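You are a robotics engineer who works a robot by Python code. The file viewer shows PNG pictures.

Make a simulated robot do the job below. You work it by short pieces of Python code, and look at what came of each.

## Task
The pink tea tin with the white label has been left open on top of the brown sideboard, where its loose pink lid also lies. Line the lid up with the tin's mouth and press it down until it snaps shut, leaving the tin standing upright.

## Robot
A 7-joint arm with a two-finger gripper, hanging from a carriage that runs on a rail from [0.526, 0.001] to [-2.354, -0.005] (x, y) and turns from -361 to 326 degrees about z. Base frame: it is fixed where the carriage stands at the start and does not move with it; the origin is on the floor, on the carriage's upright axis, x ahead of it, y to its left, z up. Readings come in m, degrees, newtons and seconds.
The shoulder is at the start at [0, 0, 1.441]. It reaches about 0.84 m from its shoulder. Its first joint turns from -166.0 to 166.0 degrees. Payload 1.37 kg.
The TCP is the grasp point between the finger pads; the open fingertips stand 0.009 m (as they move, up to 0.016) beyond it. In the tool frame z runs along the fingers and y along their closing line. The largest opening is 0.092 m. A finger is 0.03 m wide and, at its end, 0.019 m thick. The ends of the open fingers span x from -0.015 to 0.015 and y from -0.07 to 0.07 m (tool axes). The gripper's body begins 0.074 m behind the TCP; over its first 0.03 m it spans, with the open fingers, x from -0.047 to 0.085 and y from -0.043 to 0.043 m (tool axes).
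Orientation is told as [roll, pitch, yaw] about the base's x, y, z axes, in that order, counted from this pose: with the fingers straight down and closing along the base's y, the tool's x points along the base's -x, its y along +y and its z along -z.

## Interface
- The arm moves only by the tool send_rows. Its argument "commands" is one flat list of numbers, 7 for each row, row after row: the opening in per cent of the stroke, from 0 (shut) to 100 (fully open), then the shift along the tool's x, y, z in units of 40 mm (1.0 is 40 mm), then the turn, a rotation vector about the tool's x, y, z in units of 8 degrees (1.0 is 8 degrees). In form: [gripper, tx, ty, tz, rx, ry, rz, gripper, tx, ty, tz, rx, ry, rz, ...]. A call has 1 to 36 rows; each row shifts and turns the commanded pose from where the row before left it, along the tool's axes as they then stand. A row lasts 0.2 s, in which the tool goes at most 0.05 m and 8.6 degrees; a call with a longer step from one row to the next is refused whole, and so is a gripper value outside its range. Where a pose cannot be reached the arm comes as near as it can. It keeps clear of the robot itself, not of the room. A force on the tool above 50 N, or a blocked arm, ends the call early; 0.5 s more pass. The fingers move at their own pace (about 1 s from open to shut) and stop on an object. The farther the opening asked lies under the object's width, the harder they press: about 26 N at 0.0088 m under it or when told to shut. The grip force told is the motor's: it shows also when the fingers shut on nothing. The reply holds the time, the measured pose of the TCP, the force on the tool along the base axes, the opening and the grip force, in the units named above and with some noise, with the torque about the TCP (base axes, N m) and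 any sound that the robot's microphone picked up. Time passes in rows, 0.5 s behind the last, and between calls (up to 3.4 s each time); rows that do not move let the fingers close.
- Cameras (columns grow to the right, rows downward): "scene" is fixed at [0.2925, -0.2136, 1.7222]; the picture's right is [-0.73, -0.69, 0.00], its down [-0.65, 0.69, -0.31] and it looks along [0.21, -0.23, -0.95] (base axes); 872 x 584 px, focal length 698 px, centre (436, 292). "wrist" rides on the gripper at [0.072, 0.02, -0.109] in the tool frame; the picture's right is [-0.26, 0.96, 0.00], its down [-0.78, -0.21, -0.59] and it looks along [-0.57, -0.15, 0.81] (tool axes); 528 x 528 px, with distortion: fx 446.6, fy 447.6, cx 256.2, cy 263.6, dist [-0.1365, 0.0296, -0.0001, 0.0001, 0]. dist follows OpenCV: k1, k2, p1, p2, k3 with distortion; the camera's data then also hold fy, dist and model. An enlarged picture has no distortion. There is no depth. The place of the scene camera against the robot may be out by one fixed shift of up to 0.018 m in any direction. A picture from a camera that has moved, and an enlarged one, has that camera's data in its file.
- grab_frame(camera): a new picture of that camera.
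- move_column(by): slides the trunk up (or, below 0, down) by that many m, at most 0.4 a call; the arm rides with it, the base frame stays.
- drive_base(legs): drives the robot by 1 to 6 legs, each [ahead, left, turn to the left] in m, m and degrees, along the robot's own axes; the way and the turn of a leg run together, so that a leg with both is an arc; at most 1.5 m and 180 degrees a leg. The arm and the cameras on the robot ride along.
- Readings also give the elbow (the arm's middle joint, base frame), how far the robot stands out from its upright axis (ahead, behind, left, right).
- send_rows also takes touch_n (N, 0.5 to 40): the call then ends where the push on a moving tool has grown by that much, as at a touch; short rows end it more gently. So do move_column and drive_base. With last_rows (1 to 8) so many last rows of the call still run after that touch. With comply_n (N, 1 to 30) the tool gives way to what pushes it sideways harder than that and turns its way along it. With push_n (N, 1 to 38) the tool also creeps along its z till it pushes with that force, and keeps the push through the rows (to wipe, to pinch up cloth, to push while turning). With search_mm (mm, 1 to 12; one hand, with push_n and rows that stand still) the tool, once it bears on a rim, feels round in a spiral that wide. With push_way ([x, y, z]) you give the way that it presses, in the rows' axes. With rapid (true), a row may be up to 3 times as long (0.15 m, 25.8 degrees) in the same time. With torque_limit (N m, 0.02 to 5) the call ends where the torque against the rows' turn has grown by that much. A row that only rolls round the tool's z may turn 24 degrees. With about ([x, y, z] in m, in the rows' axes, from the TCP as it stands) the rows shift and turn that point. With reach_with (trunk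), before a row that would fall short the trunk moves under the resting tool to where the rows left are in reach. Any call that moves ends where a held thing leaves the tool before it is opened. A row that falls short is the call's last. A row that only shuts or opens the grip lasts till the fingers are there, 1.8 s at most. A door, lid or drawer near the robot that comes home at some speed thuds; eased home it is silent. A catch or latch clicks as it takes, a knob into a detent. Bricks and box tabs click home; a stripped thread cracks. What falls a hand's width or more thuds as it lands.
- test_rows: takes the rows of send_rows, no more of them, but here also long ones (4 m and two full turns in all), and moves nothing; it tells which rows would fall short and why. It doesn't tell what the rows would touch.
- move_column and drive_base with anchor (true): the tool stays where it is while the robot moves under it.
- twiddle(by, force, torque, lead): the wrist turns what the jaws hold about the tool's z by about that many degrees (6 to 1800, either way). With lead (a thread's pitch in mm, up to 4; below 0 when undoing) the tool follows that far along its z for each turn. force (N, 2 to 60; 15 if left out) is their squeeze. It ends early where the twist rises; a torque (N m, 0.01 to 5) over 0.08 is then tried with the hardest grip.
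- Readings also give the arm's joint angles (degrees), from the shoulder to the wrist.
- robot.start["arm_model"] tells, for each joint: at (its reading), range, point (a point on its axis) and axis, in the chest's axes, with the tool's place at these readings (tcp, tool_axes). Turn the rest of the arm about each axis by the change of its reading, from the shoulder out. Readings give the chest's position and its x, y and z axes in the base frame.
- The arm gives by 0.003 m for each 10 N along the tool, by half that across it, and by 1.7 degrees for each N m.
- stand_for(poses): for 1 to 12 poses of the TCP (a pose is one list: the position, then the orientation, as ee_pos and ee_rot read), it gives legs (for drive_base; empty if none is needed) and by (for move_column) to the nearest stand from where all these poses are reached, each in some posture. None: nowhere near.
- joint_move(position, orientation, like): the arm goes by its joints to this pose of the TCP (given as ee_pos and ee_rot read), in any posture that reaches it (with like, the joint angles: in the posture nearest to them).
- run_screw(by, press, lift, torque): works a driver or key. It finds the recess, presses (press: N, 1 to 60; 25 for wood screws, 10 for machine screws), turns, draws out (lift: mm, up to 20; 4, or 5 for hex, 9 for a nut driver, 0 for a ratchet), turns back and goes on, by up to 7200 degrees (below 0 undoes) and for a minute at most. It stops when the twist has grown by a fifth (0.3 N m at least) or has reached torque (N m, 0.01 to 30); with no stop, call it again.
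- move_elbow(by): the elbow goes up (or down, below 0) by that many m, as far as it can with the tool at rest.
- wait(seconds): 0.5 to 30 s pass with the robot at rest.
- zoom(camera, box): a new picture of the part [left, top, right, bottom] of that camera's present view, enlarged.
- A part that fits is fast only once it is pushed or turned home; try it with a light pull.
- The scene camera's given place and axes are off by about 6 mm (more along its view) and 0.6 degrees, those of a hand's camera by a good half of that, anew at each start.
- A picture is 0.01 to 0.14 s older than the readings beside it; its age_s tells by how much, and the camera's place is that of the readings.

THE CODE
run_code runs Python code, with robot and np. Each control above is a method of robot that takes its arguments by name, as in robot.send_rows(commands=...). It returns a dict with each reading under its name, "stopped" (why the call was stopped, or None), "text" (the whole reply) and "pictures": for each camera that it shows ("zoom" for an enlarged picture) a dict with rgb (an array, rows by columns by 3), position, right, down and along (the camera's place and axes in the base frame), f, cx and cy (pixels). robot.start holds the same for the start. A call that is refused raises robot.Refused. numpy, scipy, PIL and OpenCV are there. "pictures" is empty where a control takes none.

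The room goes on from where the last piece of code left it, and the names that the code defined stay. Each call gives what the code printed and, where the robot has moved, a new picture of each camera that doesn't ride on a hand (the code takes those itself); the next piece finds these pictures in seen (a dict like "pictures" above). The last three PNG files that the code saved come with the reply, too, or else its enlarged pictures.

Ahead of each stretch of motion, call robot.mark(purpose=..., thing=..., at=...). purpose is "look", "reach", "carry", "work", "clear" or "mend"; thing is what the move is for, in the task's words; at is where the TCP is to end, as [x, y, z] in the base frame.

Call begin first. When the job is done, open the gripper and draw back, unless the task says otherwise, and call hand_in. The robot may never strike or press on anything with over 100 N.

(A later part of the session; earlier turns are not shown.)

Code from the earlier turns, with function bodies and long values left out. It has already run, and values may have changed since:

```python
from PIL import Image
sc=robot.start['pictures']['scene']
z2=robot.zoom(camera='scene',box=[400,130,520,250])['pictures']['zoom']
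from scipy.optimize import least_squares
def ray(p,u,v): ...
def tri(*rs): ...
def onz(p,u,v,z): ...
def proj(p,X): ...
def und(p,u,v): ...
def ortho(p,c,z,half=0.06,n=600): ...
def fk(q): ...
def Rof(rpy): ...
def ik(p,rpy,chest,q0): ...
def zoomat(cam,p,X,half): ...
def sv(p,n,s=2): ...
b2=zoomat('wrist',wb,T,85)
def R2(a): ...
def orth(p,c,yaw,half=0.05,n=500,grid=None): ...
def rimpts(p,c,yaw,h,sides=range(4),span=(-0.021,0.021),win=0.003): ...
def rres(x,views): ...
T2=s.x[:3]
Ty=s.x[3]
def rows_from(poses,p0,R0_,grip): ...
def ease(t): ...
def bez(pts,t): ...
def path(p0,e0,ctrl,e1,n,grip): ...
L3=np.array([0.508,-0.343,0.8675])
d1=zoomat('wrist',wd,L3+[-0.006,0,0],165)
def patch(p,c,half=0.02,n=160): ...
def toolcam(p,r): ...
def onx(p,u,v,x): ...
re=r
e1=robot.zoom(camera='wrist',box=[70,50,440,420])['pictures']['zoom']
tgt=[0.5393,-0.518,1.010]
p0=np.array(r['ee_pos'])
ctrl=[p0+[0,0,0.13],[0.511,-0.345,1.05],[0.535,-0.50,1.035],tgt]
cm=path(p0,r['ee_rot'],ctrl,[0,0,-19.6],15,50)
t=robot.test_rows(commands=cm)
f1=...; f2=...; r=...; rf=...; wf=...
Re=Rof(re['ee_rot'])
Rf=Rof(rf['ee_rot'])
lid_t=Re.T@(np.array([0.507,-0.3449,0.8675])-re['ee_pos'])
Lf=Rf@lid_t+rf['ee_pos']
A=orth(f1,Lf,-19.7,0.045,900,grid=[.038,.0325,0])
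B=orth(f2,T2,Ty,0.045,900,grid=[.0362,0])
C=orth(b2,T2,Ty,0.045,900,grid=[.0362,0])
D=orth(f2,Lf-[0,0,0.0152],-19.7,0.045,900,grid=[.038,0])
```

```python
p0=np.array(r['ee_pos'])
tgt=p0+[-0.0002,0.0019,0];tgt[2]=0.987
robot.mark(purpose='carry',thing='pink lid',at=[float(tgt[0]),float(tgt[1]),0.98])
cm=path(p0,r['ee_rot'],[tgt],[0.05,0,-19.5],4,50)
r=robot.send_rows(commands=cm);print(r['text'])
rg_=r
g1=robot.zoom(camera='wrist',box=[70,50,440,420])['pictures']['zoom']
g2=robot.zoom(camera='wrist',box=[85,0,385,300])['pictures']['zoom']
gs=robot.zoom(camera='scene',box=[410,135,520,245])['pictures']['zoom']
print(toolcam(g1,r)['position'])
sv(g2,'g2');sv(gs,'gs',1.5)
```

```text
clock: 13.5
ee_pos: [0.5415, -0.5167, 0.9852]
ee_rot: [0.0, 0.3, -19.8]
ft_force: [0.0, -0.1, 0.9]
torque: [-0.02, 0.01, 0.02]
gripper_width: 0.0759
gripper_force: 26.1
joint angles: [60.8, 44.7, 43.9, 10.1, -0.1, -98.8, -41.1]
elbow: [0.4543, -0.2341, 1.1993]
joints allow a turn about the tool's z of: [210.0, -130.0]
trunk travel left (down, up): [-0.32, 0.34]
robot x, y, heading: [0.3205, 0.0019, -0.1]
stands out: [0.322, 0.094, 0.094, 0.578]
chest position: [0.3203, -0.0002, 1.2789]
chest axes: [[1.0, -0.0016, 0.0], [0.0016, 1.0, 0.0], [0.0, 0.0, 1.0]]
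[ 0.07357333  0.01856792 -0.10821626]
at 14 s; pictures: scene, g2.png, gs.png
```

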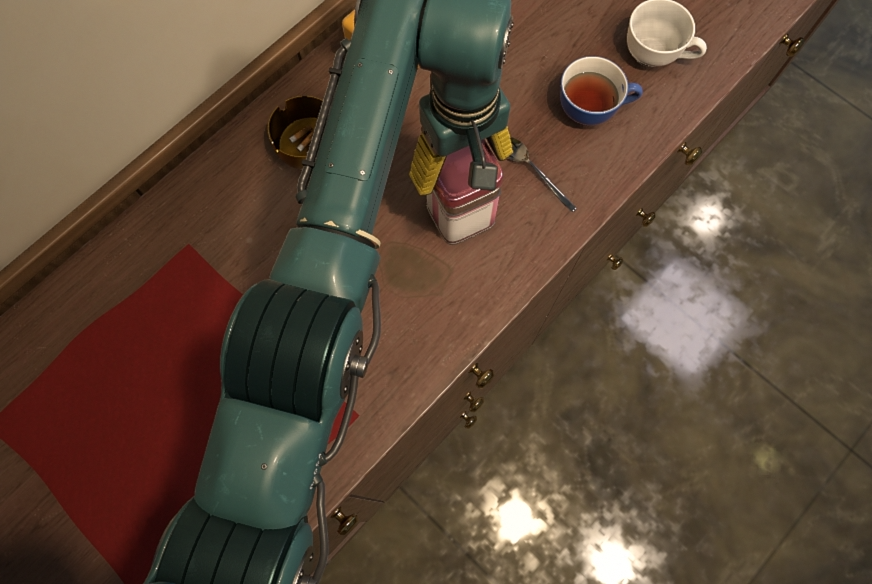

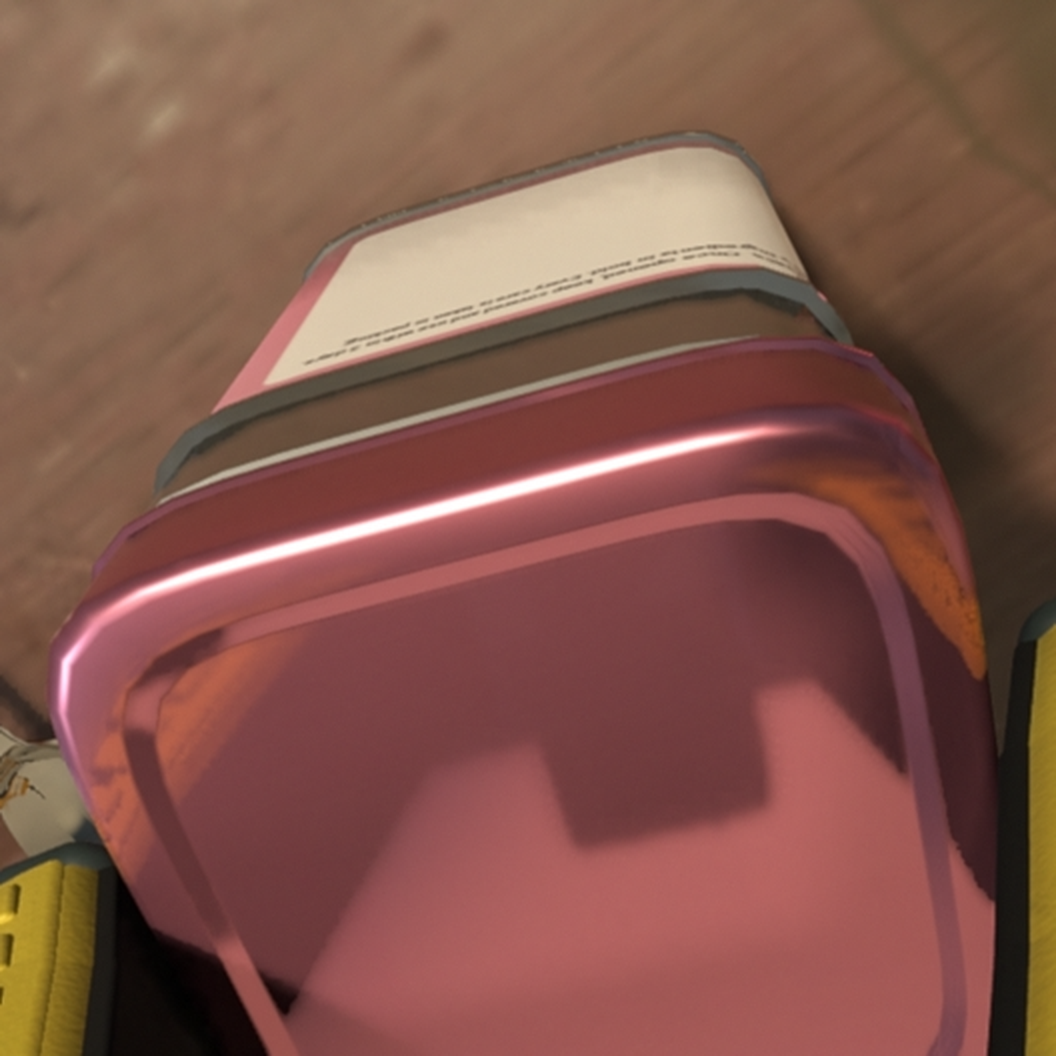

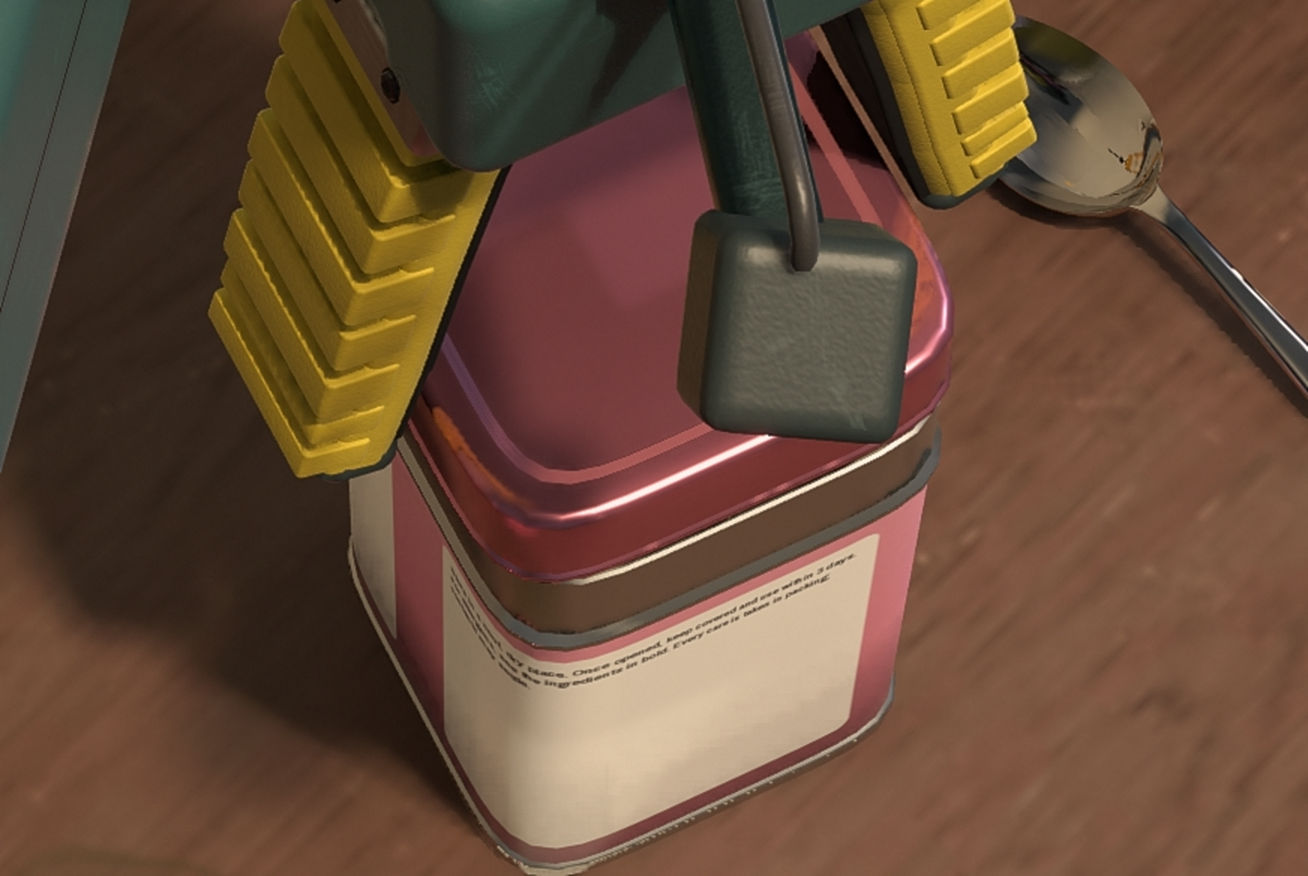

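```python
def CR(p): return np.c_[p['right'],p['down'],p['along']]
Lc=CR(f2).T@(np.array([0.5364,-0.5228,0.9957])-f2['position'])   # lid bottom centre, camera frame
Lg=CR(g2)@Lc+g2['position'];print('lid bottom',Lg)
T3=np.array([0.5362,-0.5209,0.9645])
bead=T3-[0,0,0.0155]
ims=[orth(f2,bead,Ty,0.045,900,grid=[.038,0])[:,:250],orth(g2,bead,Ty,0.045,900,grid=[.038,0])[:,:250],orth(f2,T3,Ty,0.045,900,grid=[.038,0])[:,:250],orth(g2,T3,Ty,0.045,900,grid=[.038,0])[:,:250],orth(g2,np.r_[T3[:2],Lg[2]],Ty,0.045,900,grid=[.038,0])[:,:250]]
sv(np.hstack(ims),'a',1)
# scene
Ts=onz(z2,453,216,0.9645)
vs=[(z2,rimpts(z2,Ts,-19.8,0.037))]
s=least_squares(lambda x:rres([x[0],x[1],0.9645,x[2],x[3],x[3]],vs),[Ts[0],Ts[1],-19.8,.037],loss='soft_l1',f_scale=.2,x_scale=[.001,.001,1,.001]);print(s.x)
k=0.0362/s.x[3];Ts=sc['position']+(np.array([s.x[0],s.x[1],0.9645])-sc['position'])*k;Tsy=s.x[2];print(Ts)
print('dir',(Ts-sc['position'])@R2(Tsy))
sv(np.hstack([orth(gs,Ts,Tsy,0.06,720,grid=[.0367,0]),orth(gs,Ts+[0,0,0.022],Tsy,0.06,720,grid=[.0327,.038,0])]),'b',1)
for i in range(3):
    q=robot.grab_frame(camera='wrist');print(q['pictures']['wrist']['position'],q['text'])
```

```text
lid bottom [ 0.53810225 -0.51915814  0.97050807]
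[  0.54290016  -0.5252203  -20.27325833   0.03739866]
[ 0.53487464 -0.51523263  0.98878486]
dir [ 0.33187478 -0.19896442 -0.73341514]
[ 0.4791 -0.4745  1.0938] taken
[ 0.4791 -0.4745  1.0938] taken
[ 0.4791 -0.4745  1.0938] taken
at 14 s; pictures: a.png, b.png
```

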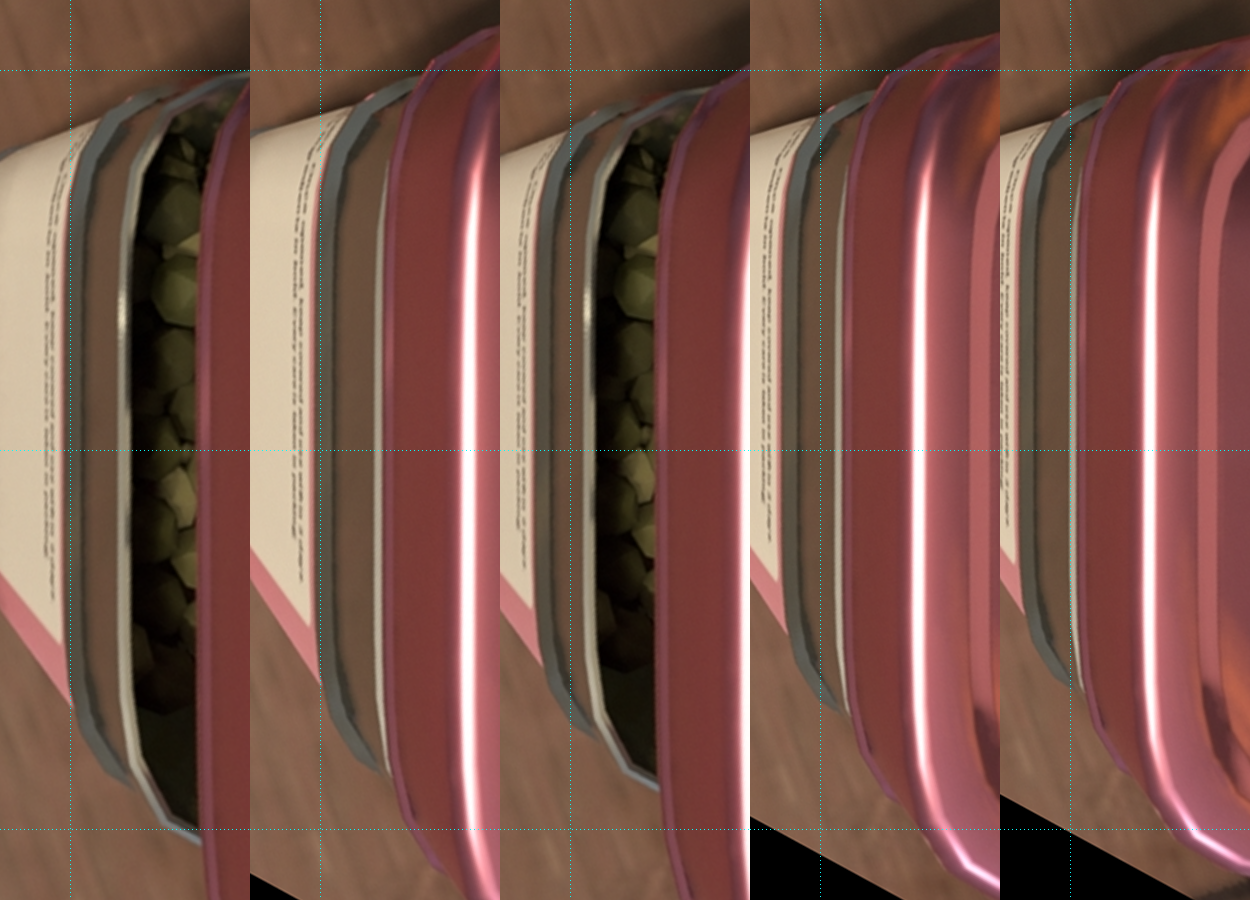

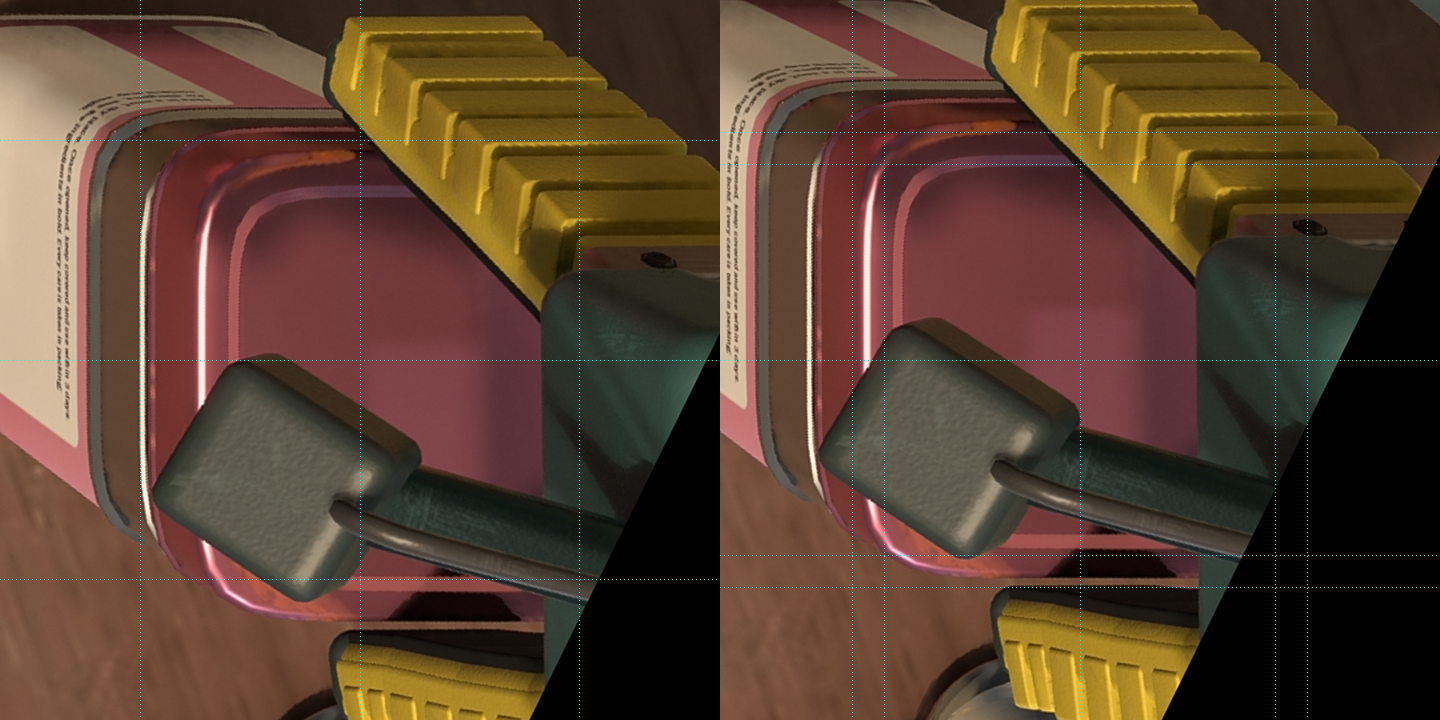

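```python
p0=np.array(r['ee_pos']);e0=np.array(r['ee_rot'])
cm=path(p0,e0,[p0+[-0.0017,-0.0012,-0.0035]],e0+[0,-0.15,0],3,50)
r=robot.send_rows(commands=cm,touch_n=4);print(r['text'])
def meas(dz):
    global h2,hs
    h2=robot.zoom(camera='wrist',box=[85,0,385,300])['pictures']['zoom']
    hs=robot.zoom(camera='scene',box=[410,135,520,245])['pictures']['zoom']
    Lg=CR(h2)@Lc+h2['position'];print('lid bottom',Lg,'offset tin frame mm',(Lg-T3)@R2(Ty)*1000)
    ims=[orth(f2,bead,Ty,0.045,900,grid=[.038,0])[:,:250],orth(h2,bead,Ty,0.045,900,grid=[.038,0])[:,:250],orth(h2,np.r_[T3[:2],Lg[2]],Ty,0.045,900,grid=[.038,0])[:,:250]]
    sv(np.hstack(ims),'a',1)
    sv(orth(hs,Ts+[0,0,Lg[2]-T3[2]+0.016],Tsy,0.06,960,grid=[.0327,.038,0]),'b',1)
    sv(hs,'hs',1.5)
meas(0)
```

```text
clock: 14.5
ee_pos: [0.538, -0.5175, 0.9828]
ee_rot: [0.1, 0.2, -19.6]
ft_force: [-0.6, 0.0, 0.4]
torque: [-0.03, 0.02, 0.02]
gripper_width: 0.0759
gripper_force: 26.8
joint angles: [61.1, 44.4, 43.8, 10.1, -0.1, -98.4, -41.5]
elbow: [0.448, -0.233, 1.199]
joints allow a turn about the tool's z of: [210.0, -130.0]
trunk travel left (down, up): [-0.32, 0.34]
robot x, y, heading: [0.3205, 0.0019, -0.1]
stands out: [0.322, 0.094, 0.094, 0.579]
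chest position: [0.3203, -0.0001, 1.2789]
chest axes: [[1.0, -0.0016, 0.0], [0.0016, 1.0, 0.0], [0.0, 0.0, 1.0]]
lid bottom [ 0.53496827 -0.52015341  0.96821107] offset tin frame mm [-1.41210533  0.28375538  3.71106595]
at 15 s; pictures: scene, a.png, b.png, hs.png
```

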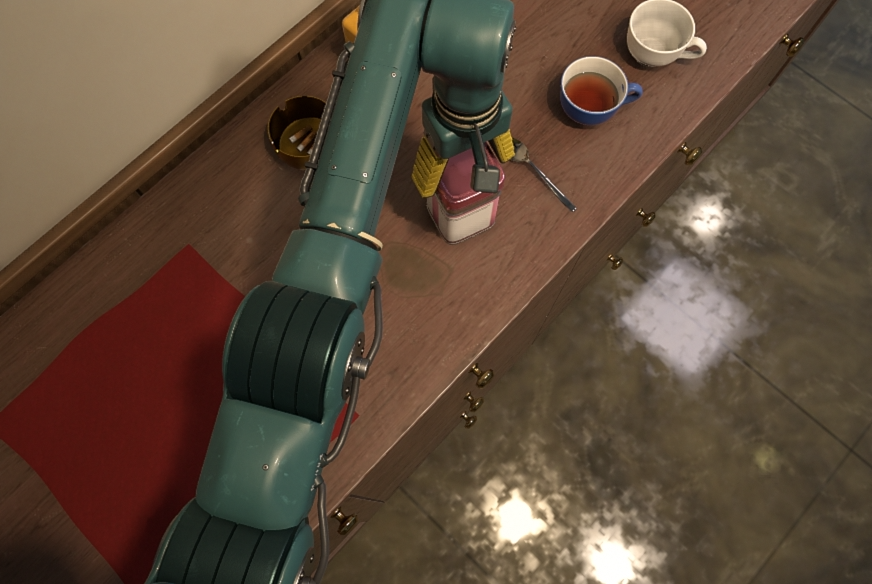

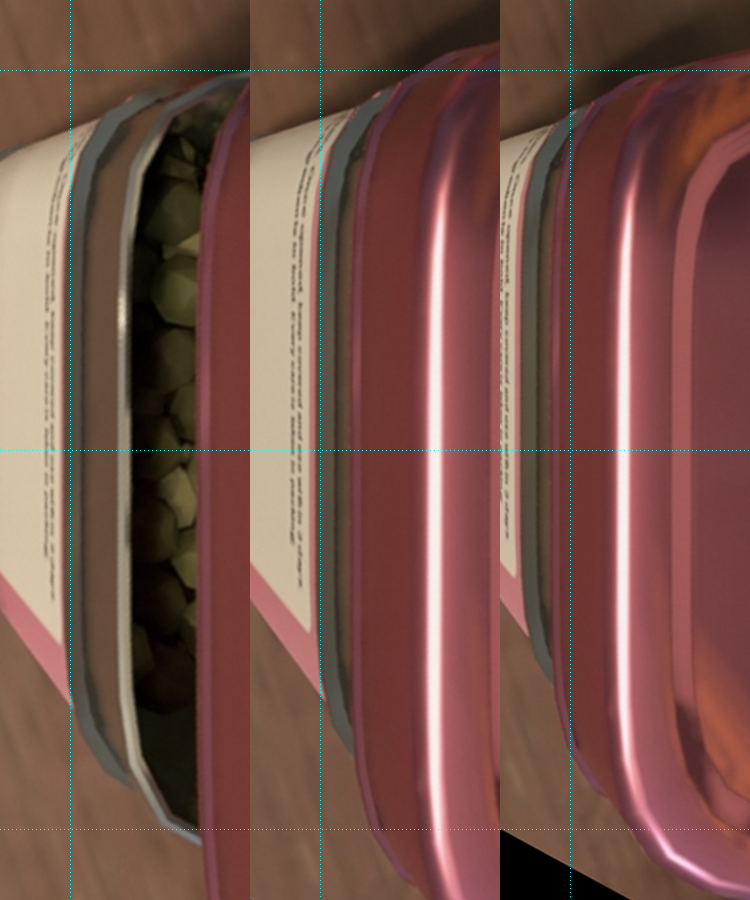

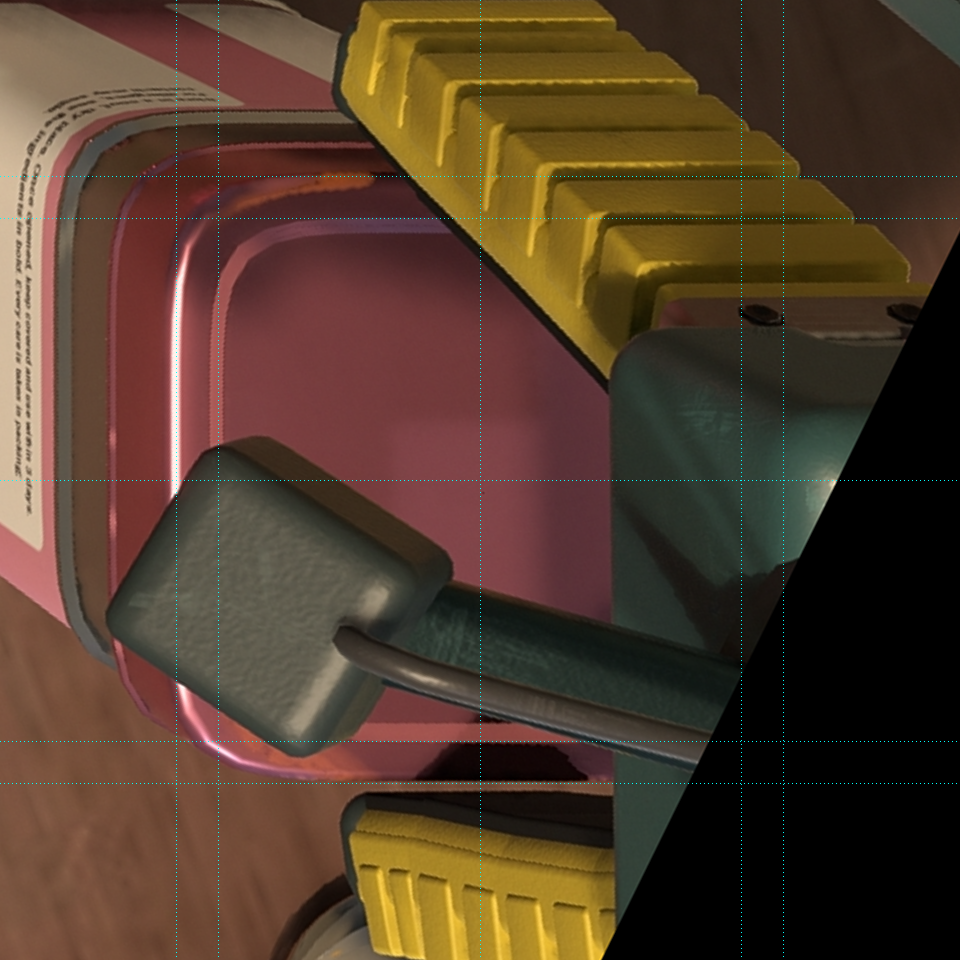

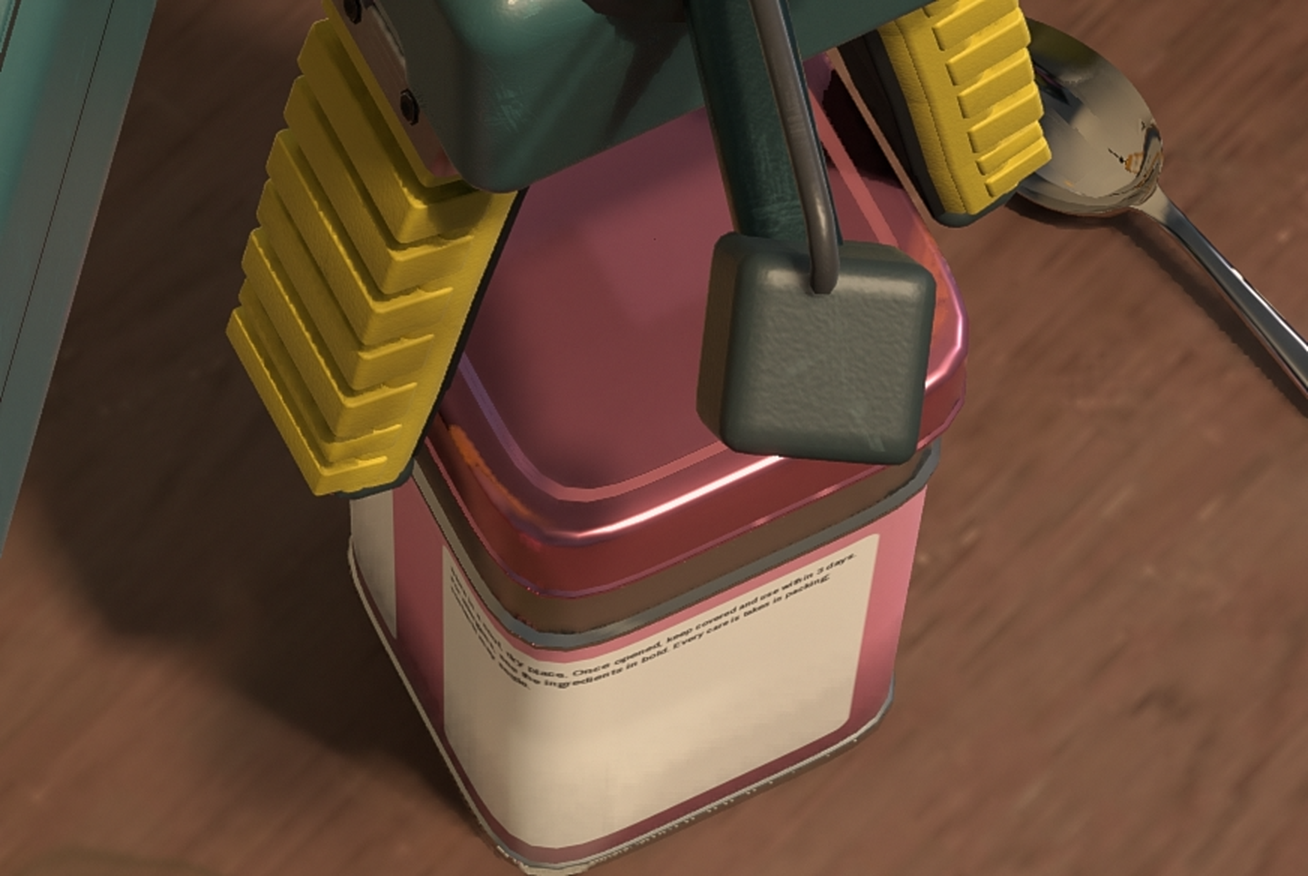

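```python
p0=np.array(r['ee_pos']);e0=np.array(r['ee_rot'])
d=R2(Ty)@[0.0007,0,0]
robot.mark(purpose='work',thing='pink lid',at=[0.5387,-0.5177,0.965])
poses=[(p0+d+[0,0,-z],Rof(e0)) for z in(0.001,0.0025,0.004,0.006,0.008,0.010,0.012,0.014,0.016,0.018,0.020)]
r=robot.send_rows(commands=rows_from(poses,p0,Rof(e0),50),touch_n=5);print(r['text'])
meas(0)
```

```text
clock: 16.0
ee_pos: [0.5366, -0.5184, 0.9811]
ee_rot: [0.1, 0.1, -19.8]
ft_force: [0.6, -0.4, 1.0]
torque: [0.04, -0.05, -0.05]
gripper_width: 0.0759
gripper_force: 27.0
joint angles: [61.1, 44.3, 42.6, 11.8, 0.0, -98.9, -41.5]
elbow: [0.4521, -0.2322, 1.1928]
joints allow a turn about the tool's z of: [210.0, -130.0]
trunk travel left (down, up): [-0.318, 0.342]
robot x, y, heading: [0.3205, 0.0019, -0.1]
stands out: [0.322, 0.094, 0.094, 0.58]
chest position: [0.3204, -0.0003, 1.2788]
chest axes: [[1.0, -0.0016, 0.0001], [0.0016, 1.0, -0.0001], [-0.0001, 0.0001, 1.0]]
stopped in row 5: the force on the tool changed by as much as was asked; the commanded pose now lies on the row's line, as far along as the tool got
lid bottom [ 0.53485515 -0.52070206  0.96658128] offset tin frame mm [-1.33211135 -0.27069396  2.08128292]
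at 16 s; pictures: scene, a.png, b.png, hs.png
```

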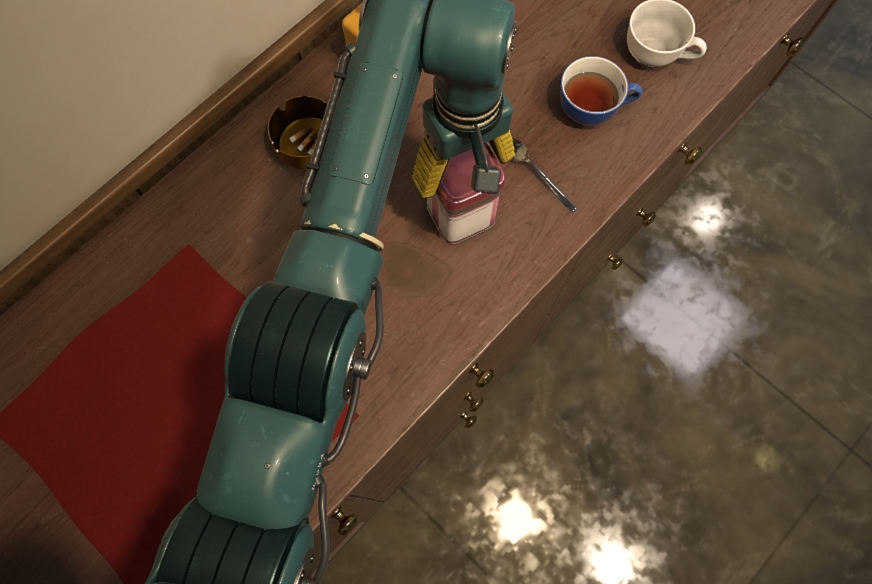

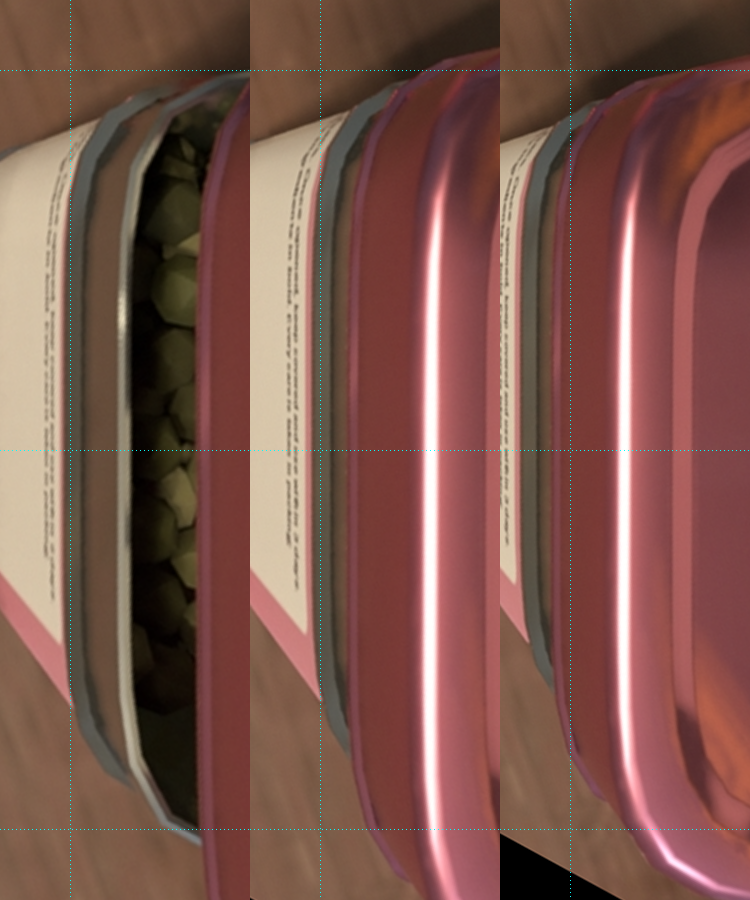

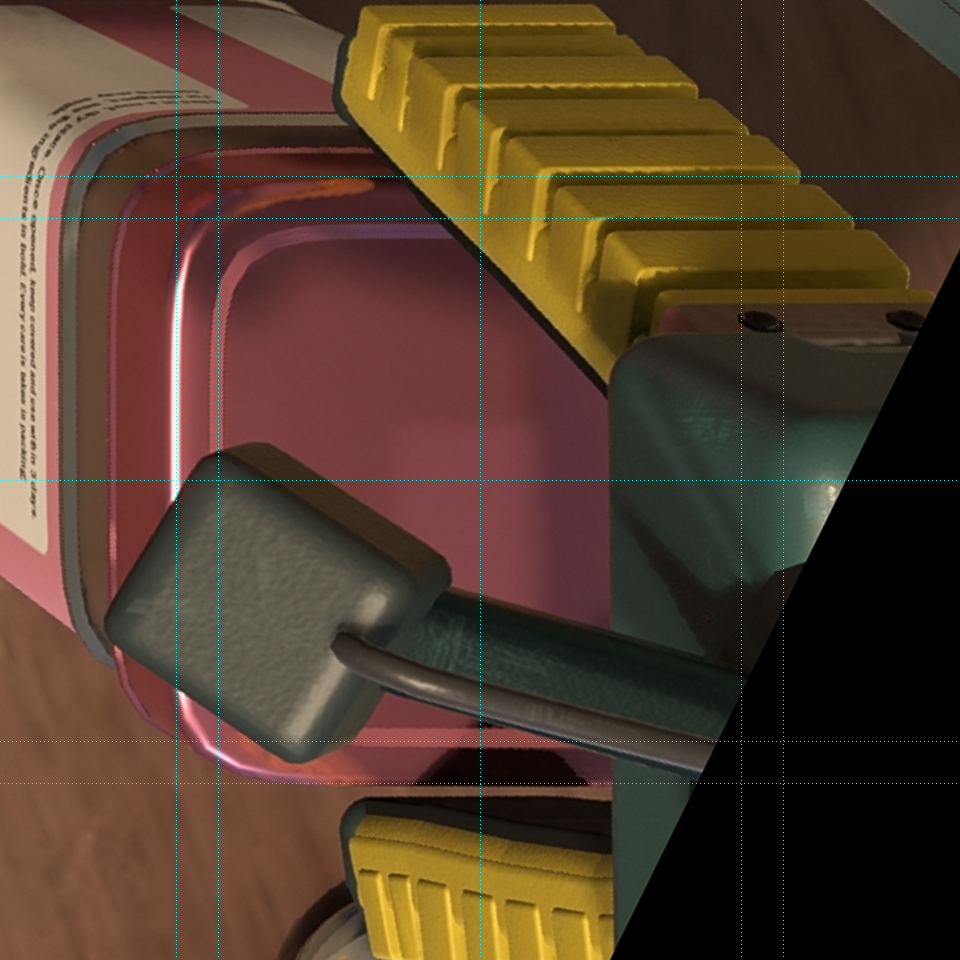

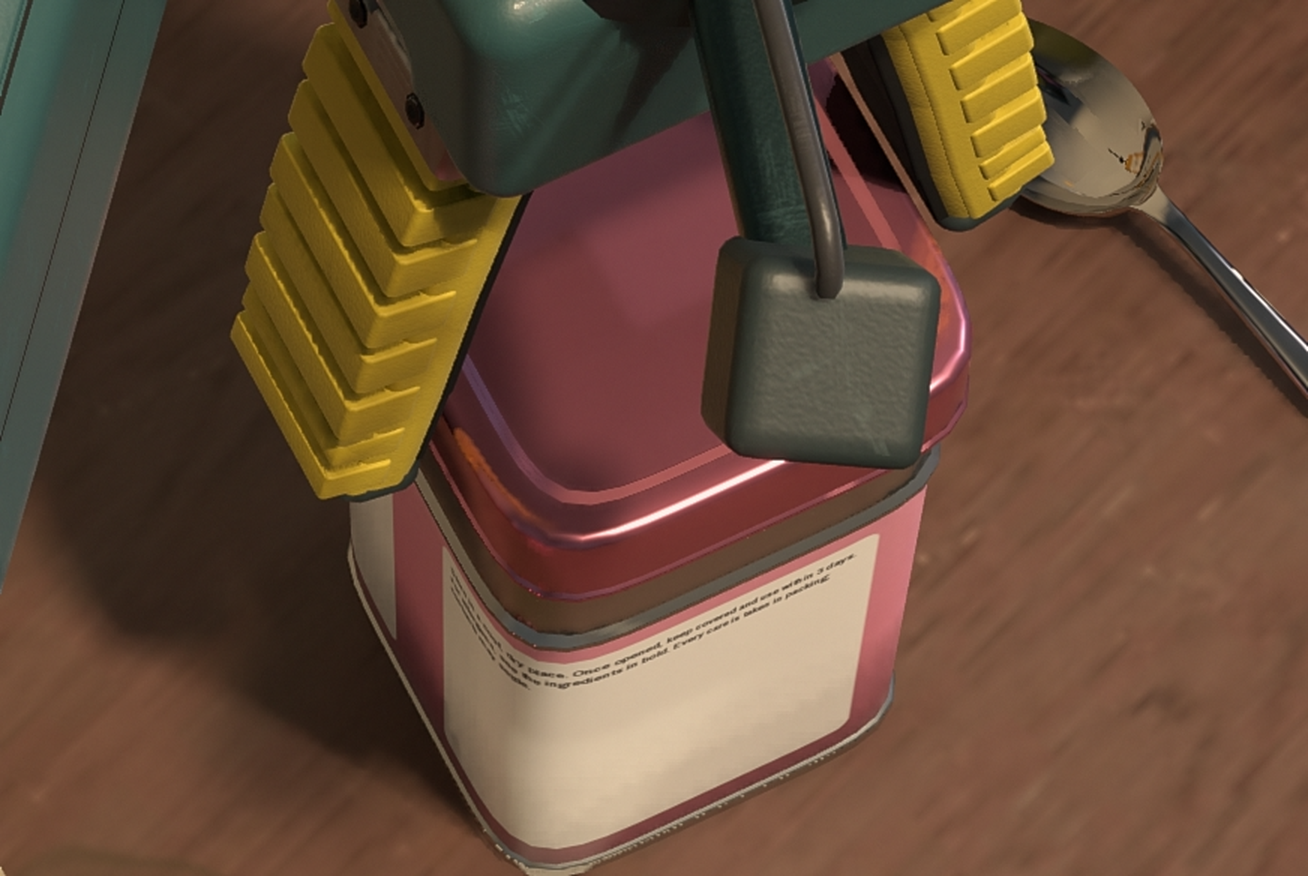

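```python
p0=np.array(r['ee_pos']);e0=np.array(r['ee_rot'])
d=R2(Ty)@[0.0008,0.0003,0]
r=robot.send_rows(commands=rows_from([(p0+d,Rof(e0))],p0,Rof(e0),50));print(r['text'])
meas(0)
```

```text
clock: 16.7
ee_pos: [0.5371, -0.5179, 0.9798]
ee_rot: [0.2, 0.2, -19.7]
ft_force: [-0.6, 0.0, -0.7]
torque: [0.02, -0.02, -0.02]
gripper_width: 0.0759
gripper_force: 26.9
joint angles: [61.0, 44.2, 42.7, 11.8, -0.1, -98.9, -41.4]
elbow: [0.4497, -0.2325, 1.1927]
joints allow a turn about the tool's z of: [210.0, -130.0]
trunk travel left (down, up): [-0.318, 0.342]
robot x, y, heading: [0.3205, 0.0019, -0.1]
stands out: [0.322, 0.094, 0.094, 0.579]
chest position: [0.3203, -0.0, 1.2788]
chest axes: [[1.0, -0.0016, 0.0], [0.0016, 1.0, 0.0001], [0.0, -0.0001, 1.0]]
lid bottom [ 0.53476582 -0.52075514  0.96505131] offset tin frame mm [-1.39809816 -0.35096294  0.55130877]
at 17 s; pictures: scene, a.png, b.png, hs.png
```

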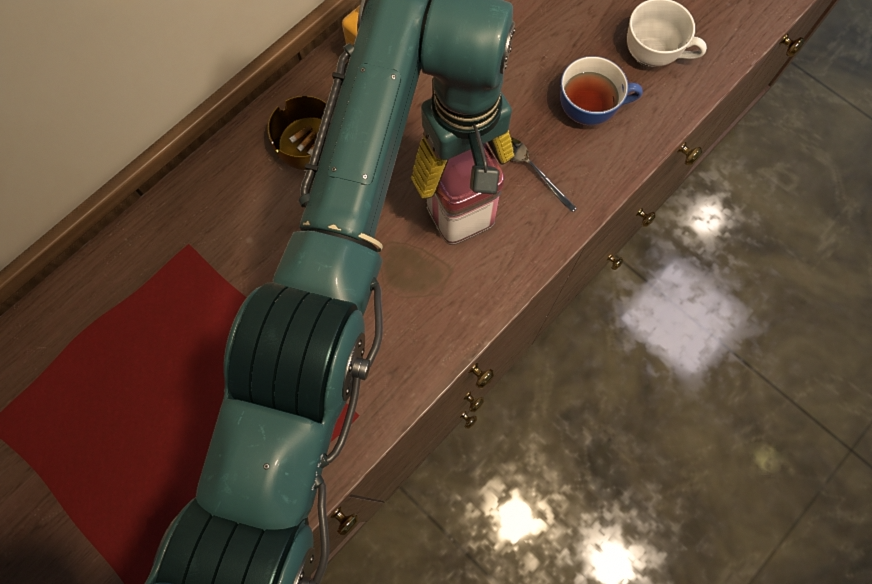

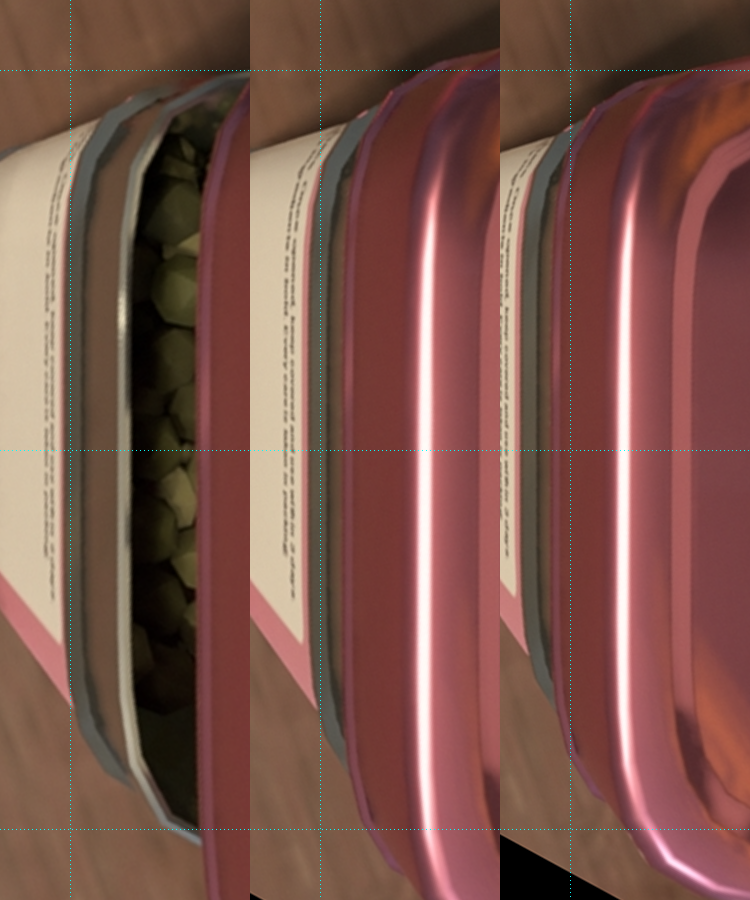

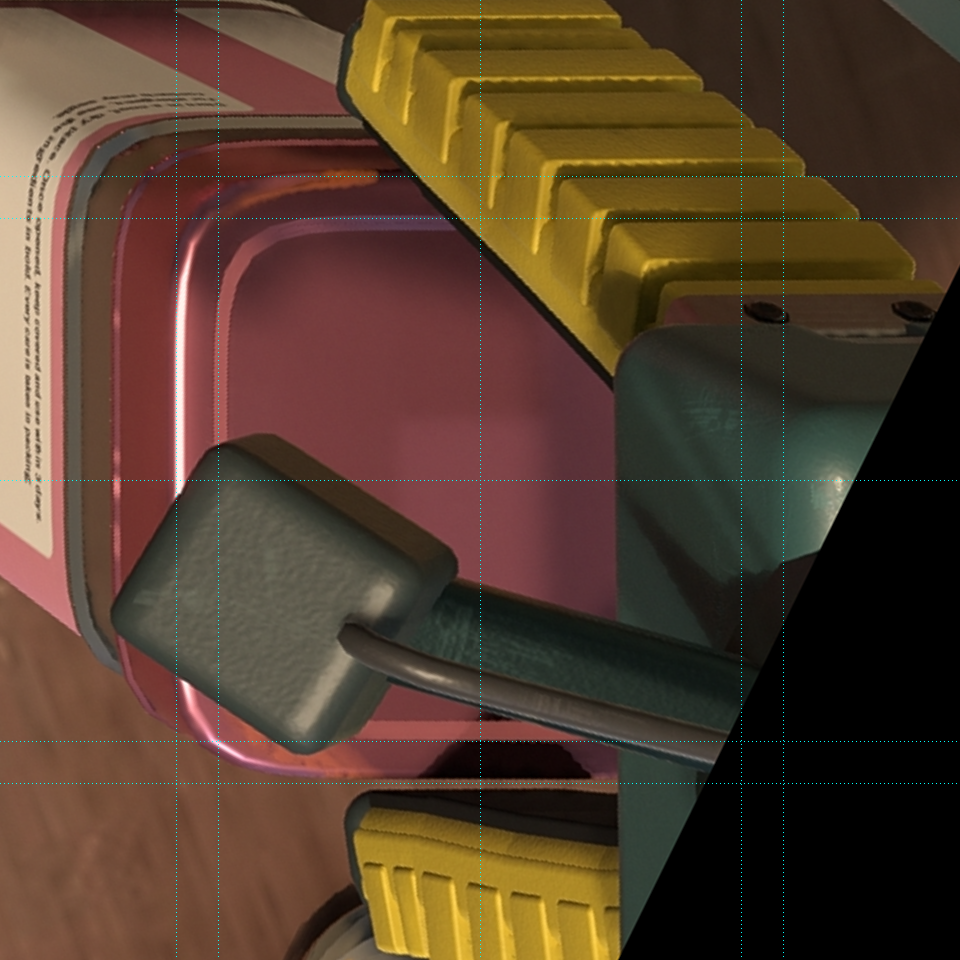

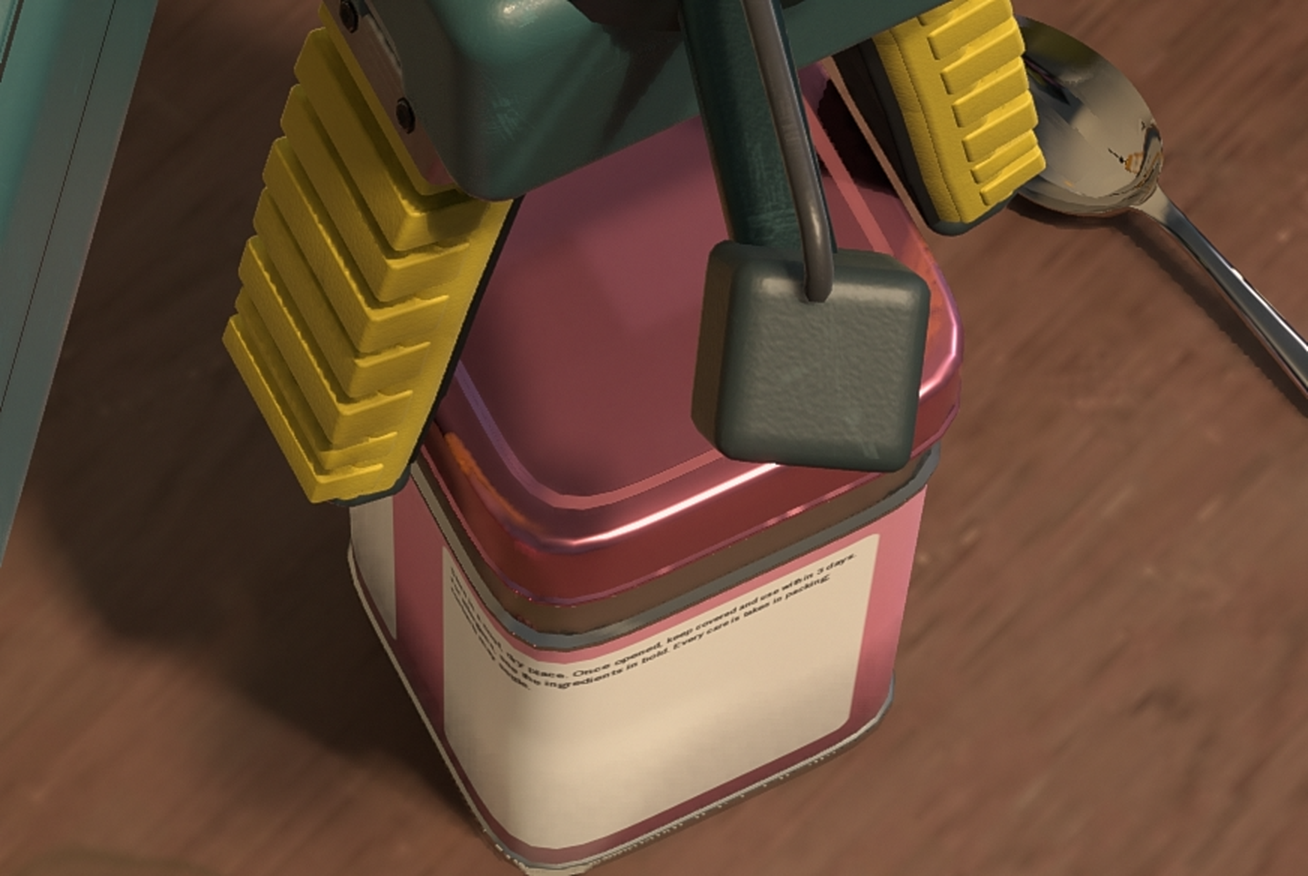

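```python
cm=[]
for i in range(10): cm+=[50,0,0,0.002/0.04,0,0,0]
r=robot.send_rows(commands=cm,touch_n=12);print(r['text'])
meas(0)
```

```text
clock: 19.5
ee_pos: [0.5379, -0.5188, 0.9665]
ee_rot: [0.0, 0.1, -19.8]
ft_force: [0.3, -0.2, 2.7]
torque: [0.01, -0.02, -0.01]
gripper_width: 0.076
gripper_force: 27.8
joint angles: [61.0, 44.0, 41.1, 11.9, 0.0, -97.2, -41.4]
elbow: [0.4524, -0.2352, 1.1903]
joints allow a turn about the tool's z of: [210.0, -130.0]
trunk travel left (down, up): [-0.318, 0.342]
robot x, y, heading: [0.3205, 0.0019, -0.1]
stands out: [0.322, 0.094, 0.094, 0.58]
chest position: [0.3204, -0.0002, 1.2788]
chest axes: [[1.0, -0.0016, 0.0001], [0.0016, 1.0, -0.0001], [-0.0001, 0.0001, 1.0]]
stopped in row 10: the force on the tool changed by as much as was asked; the commanded pose now lies on the row's line, as far along as the tool got
lid bottom [ 0.5347807  -0.52061353  0.95259739] offset tin frame mm [ -1.4322106   -0.21272553 -11.90261016]
at 20 s; pictures: scene, a.png, b.png, hs.png
```

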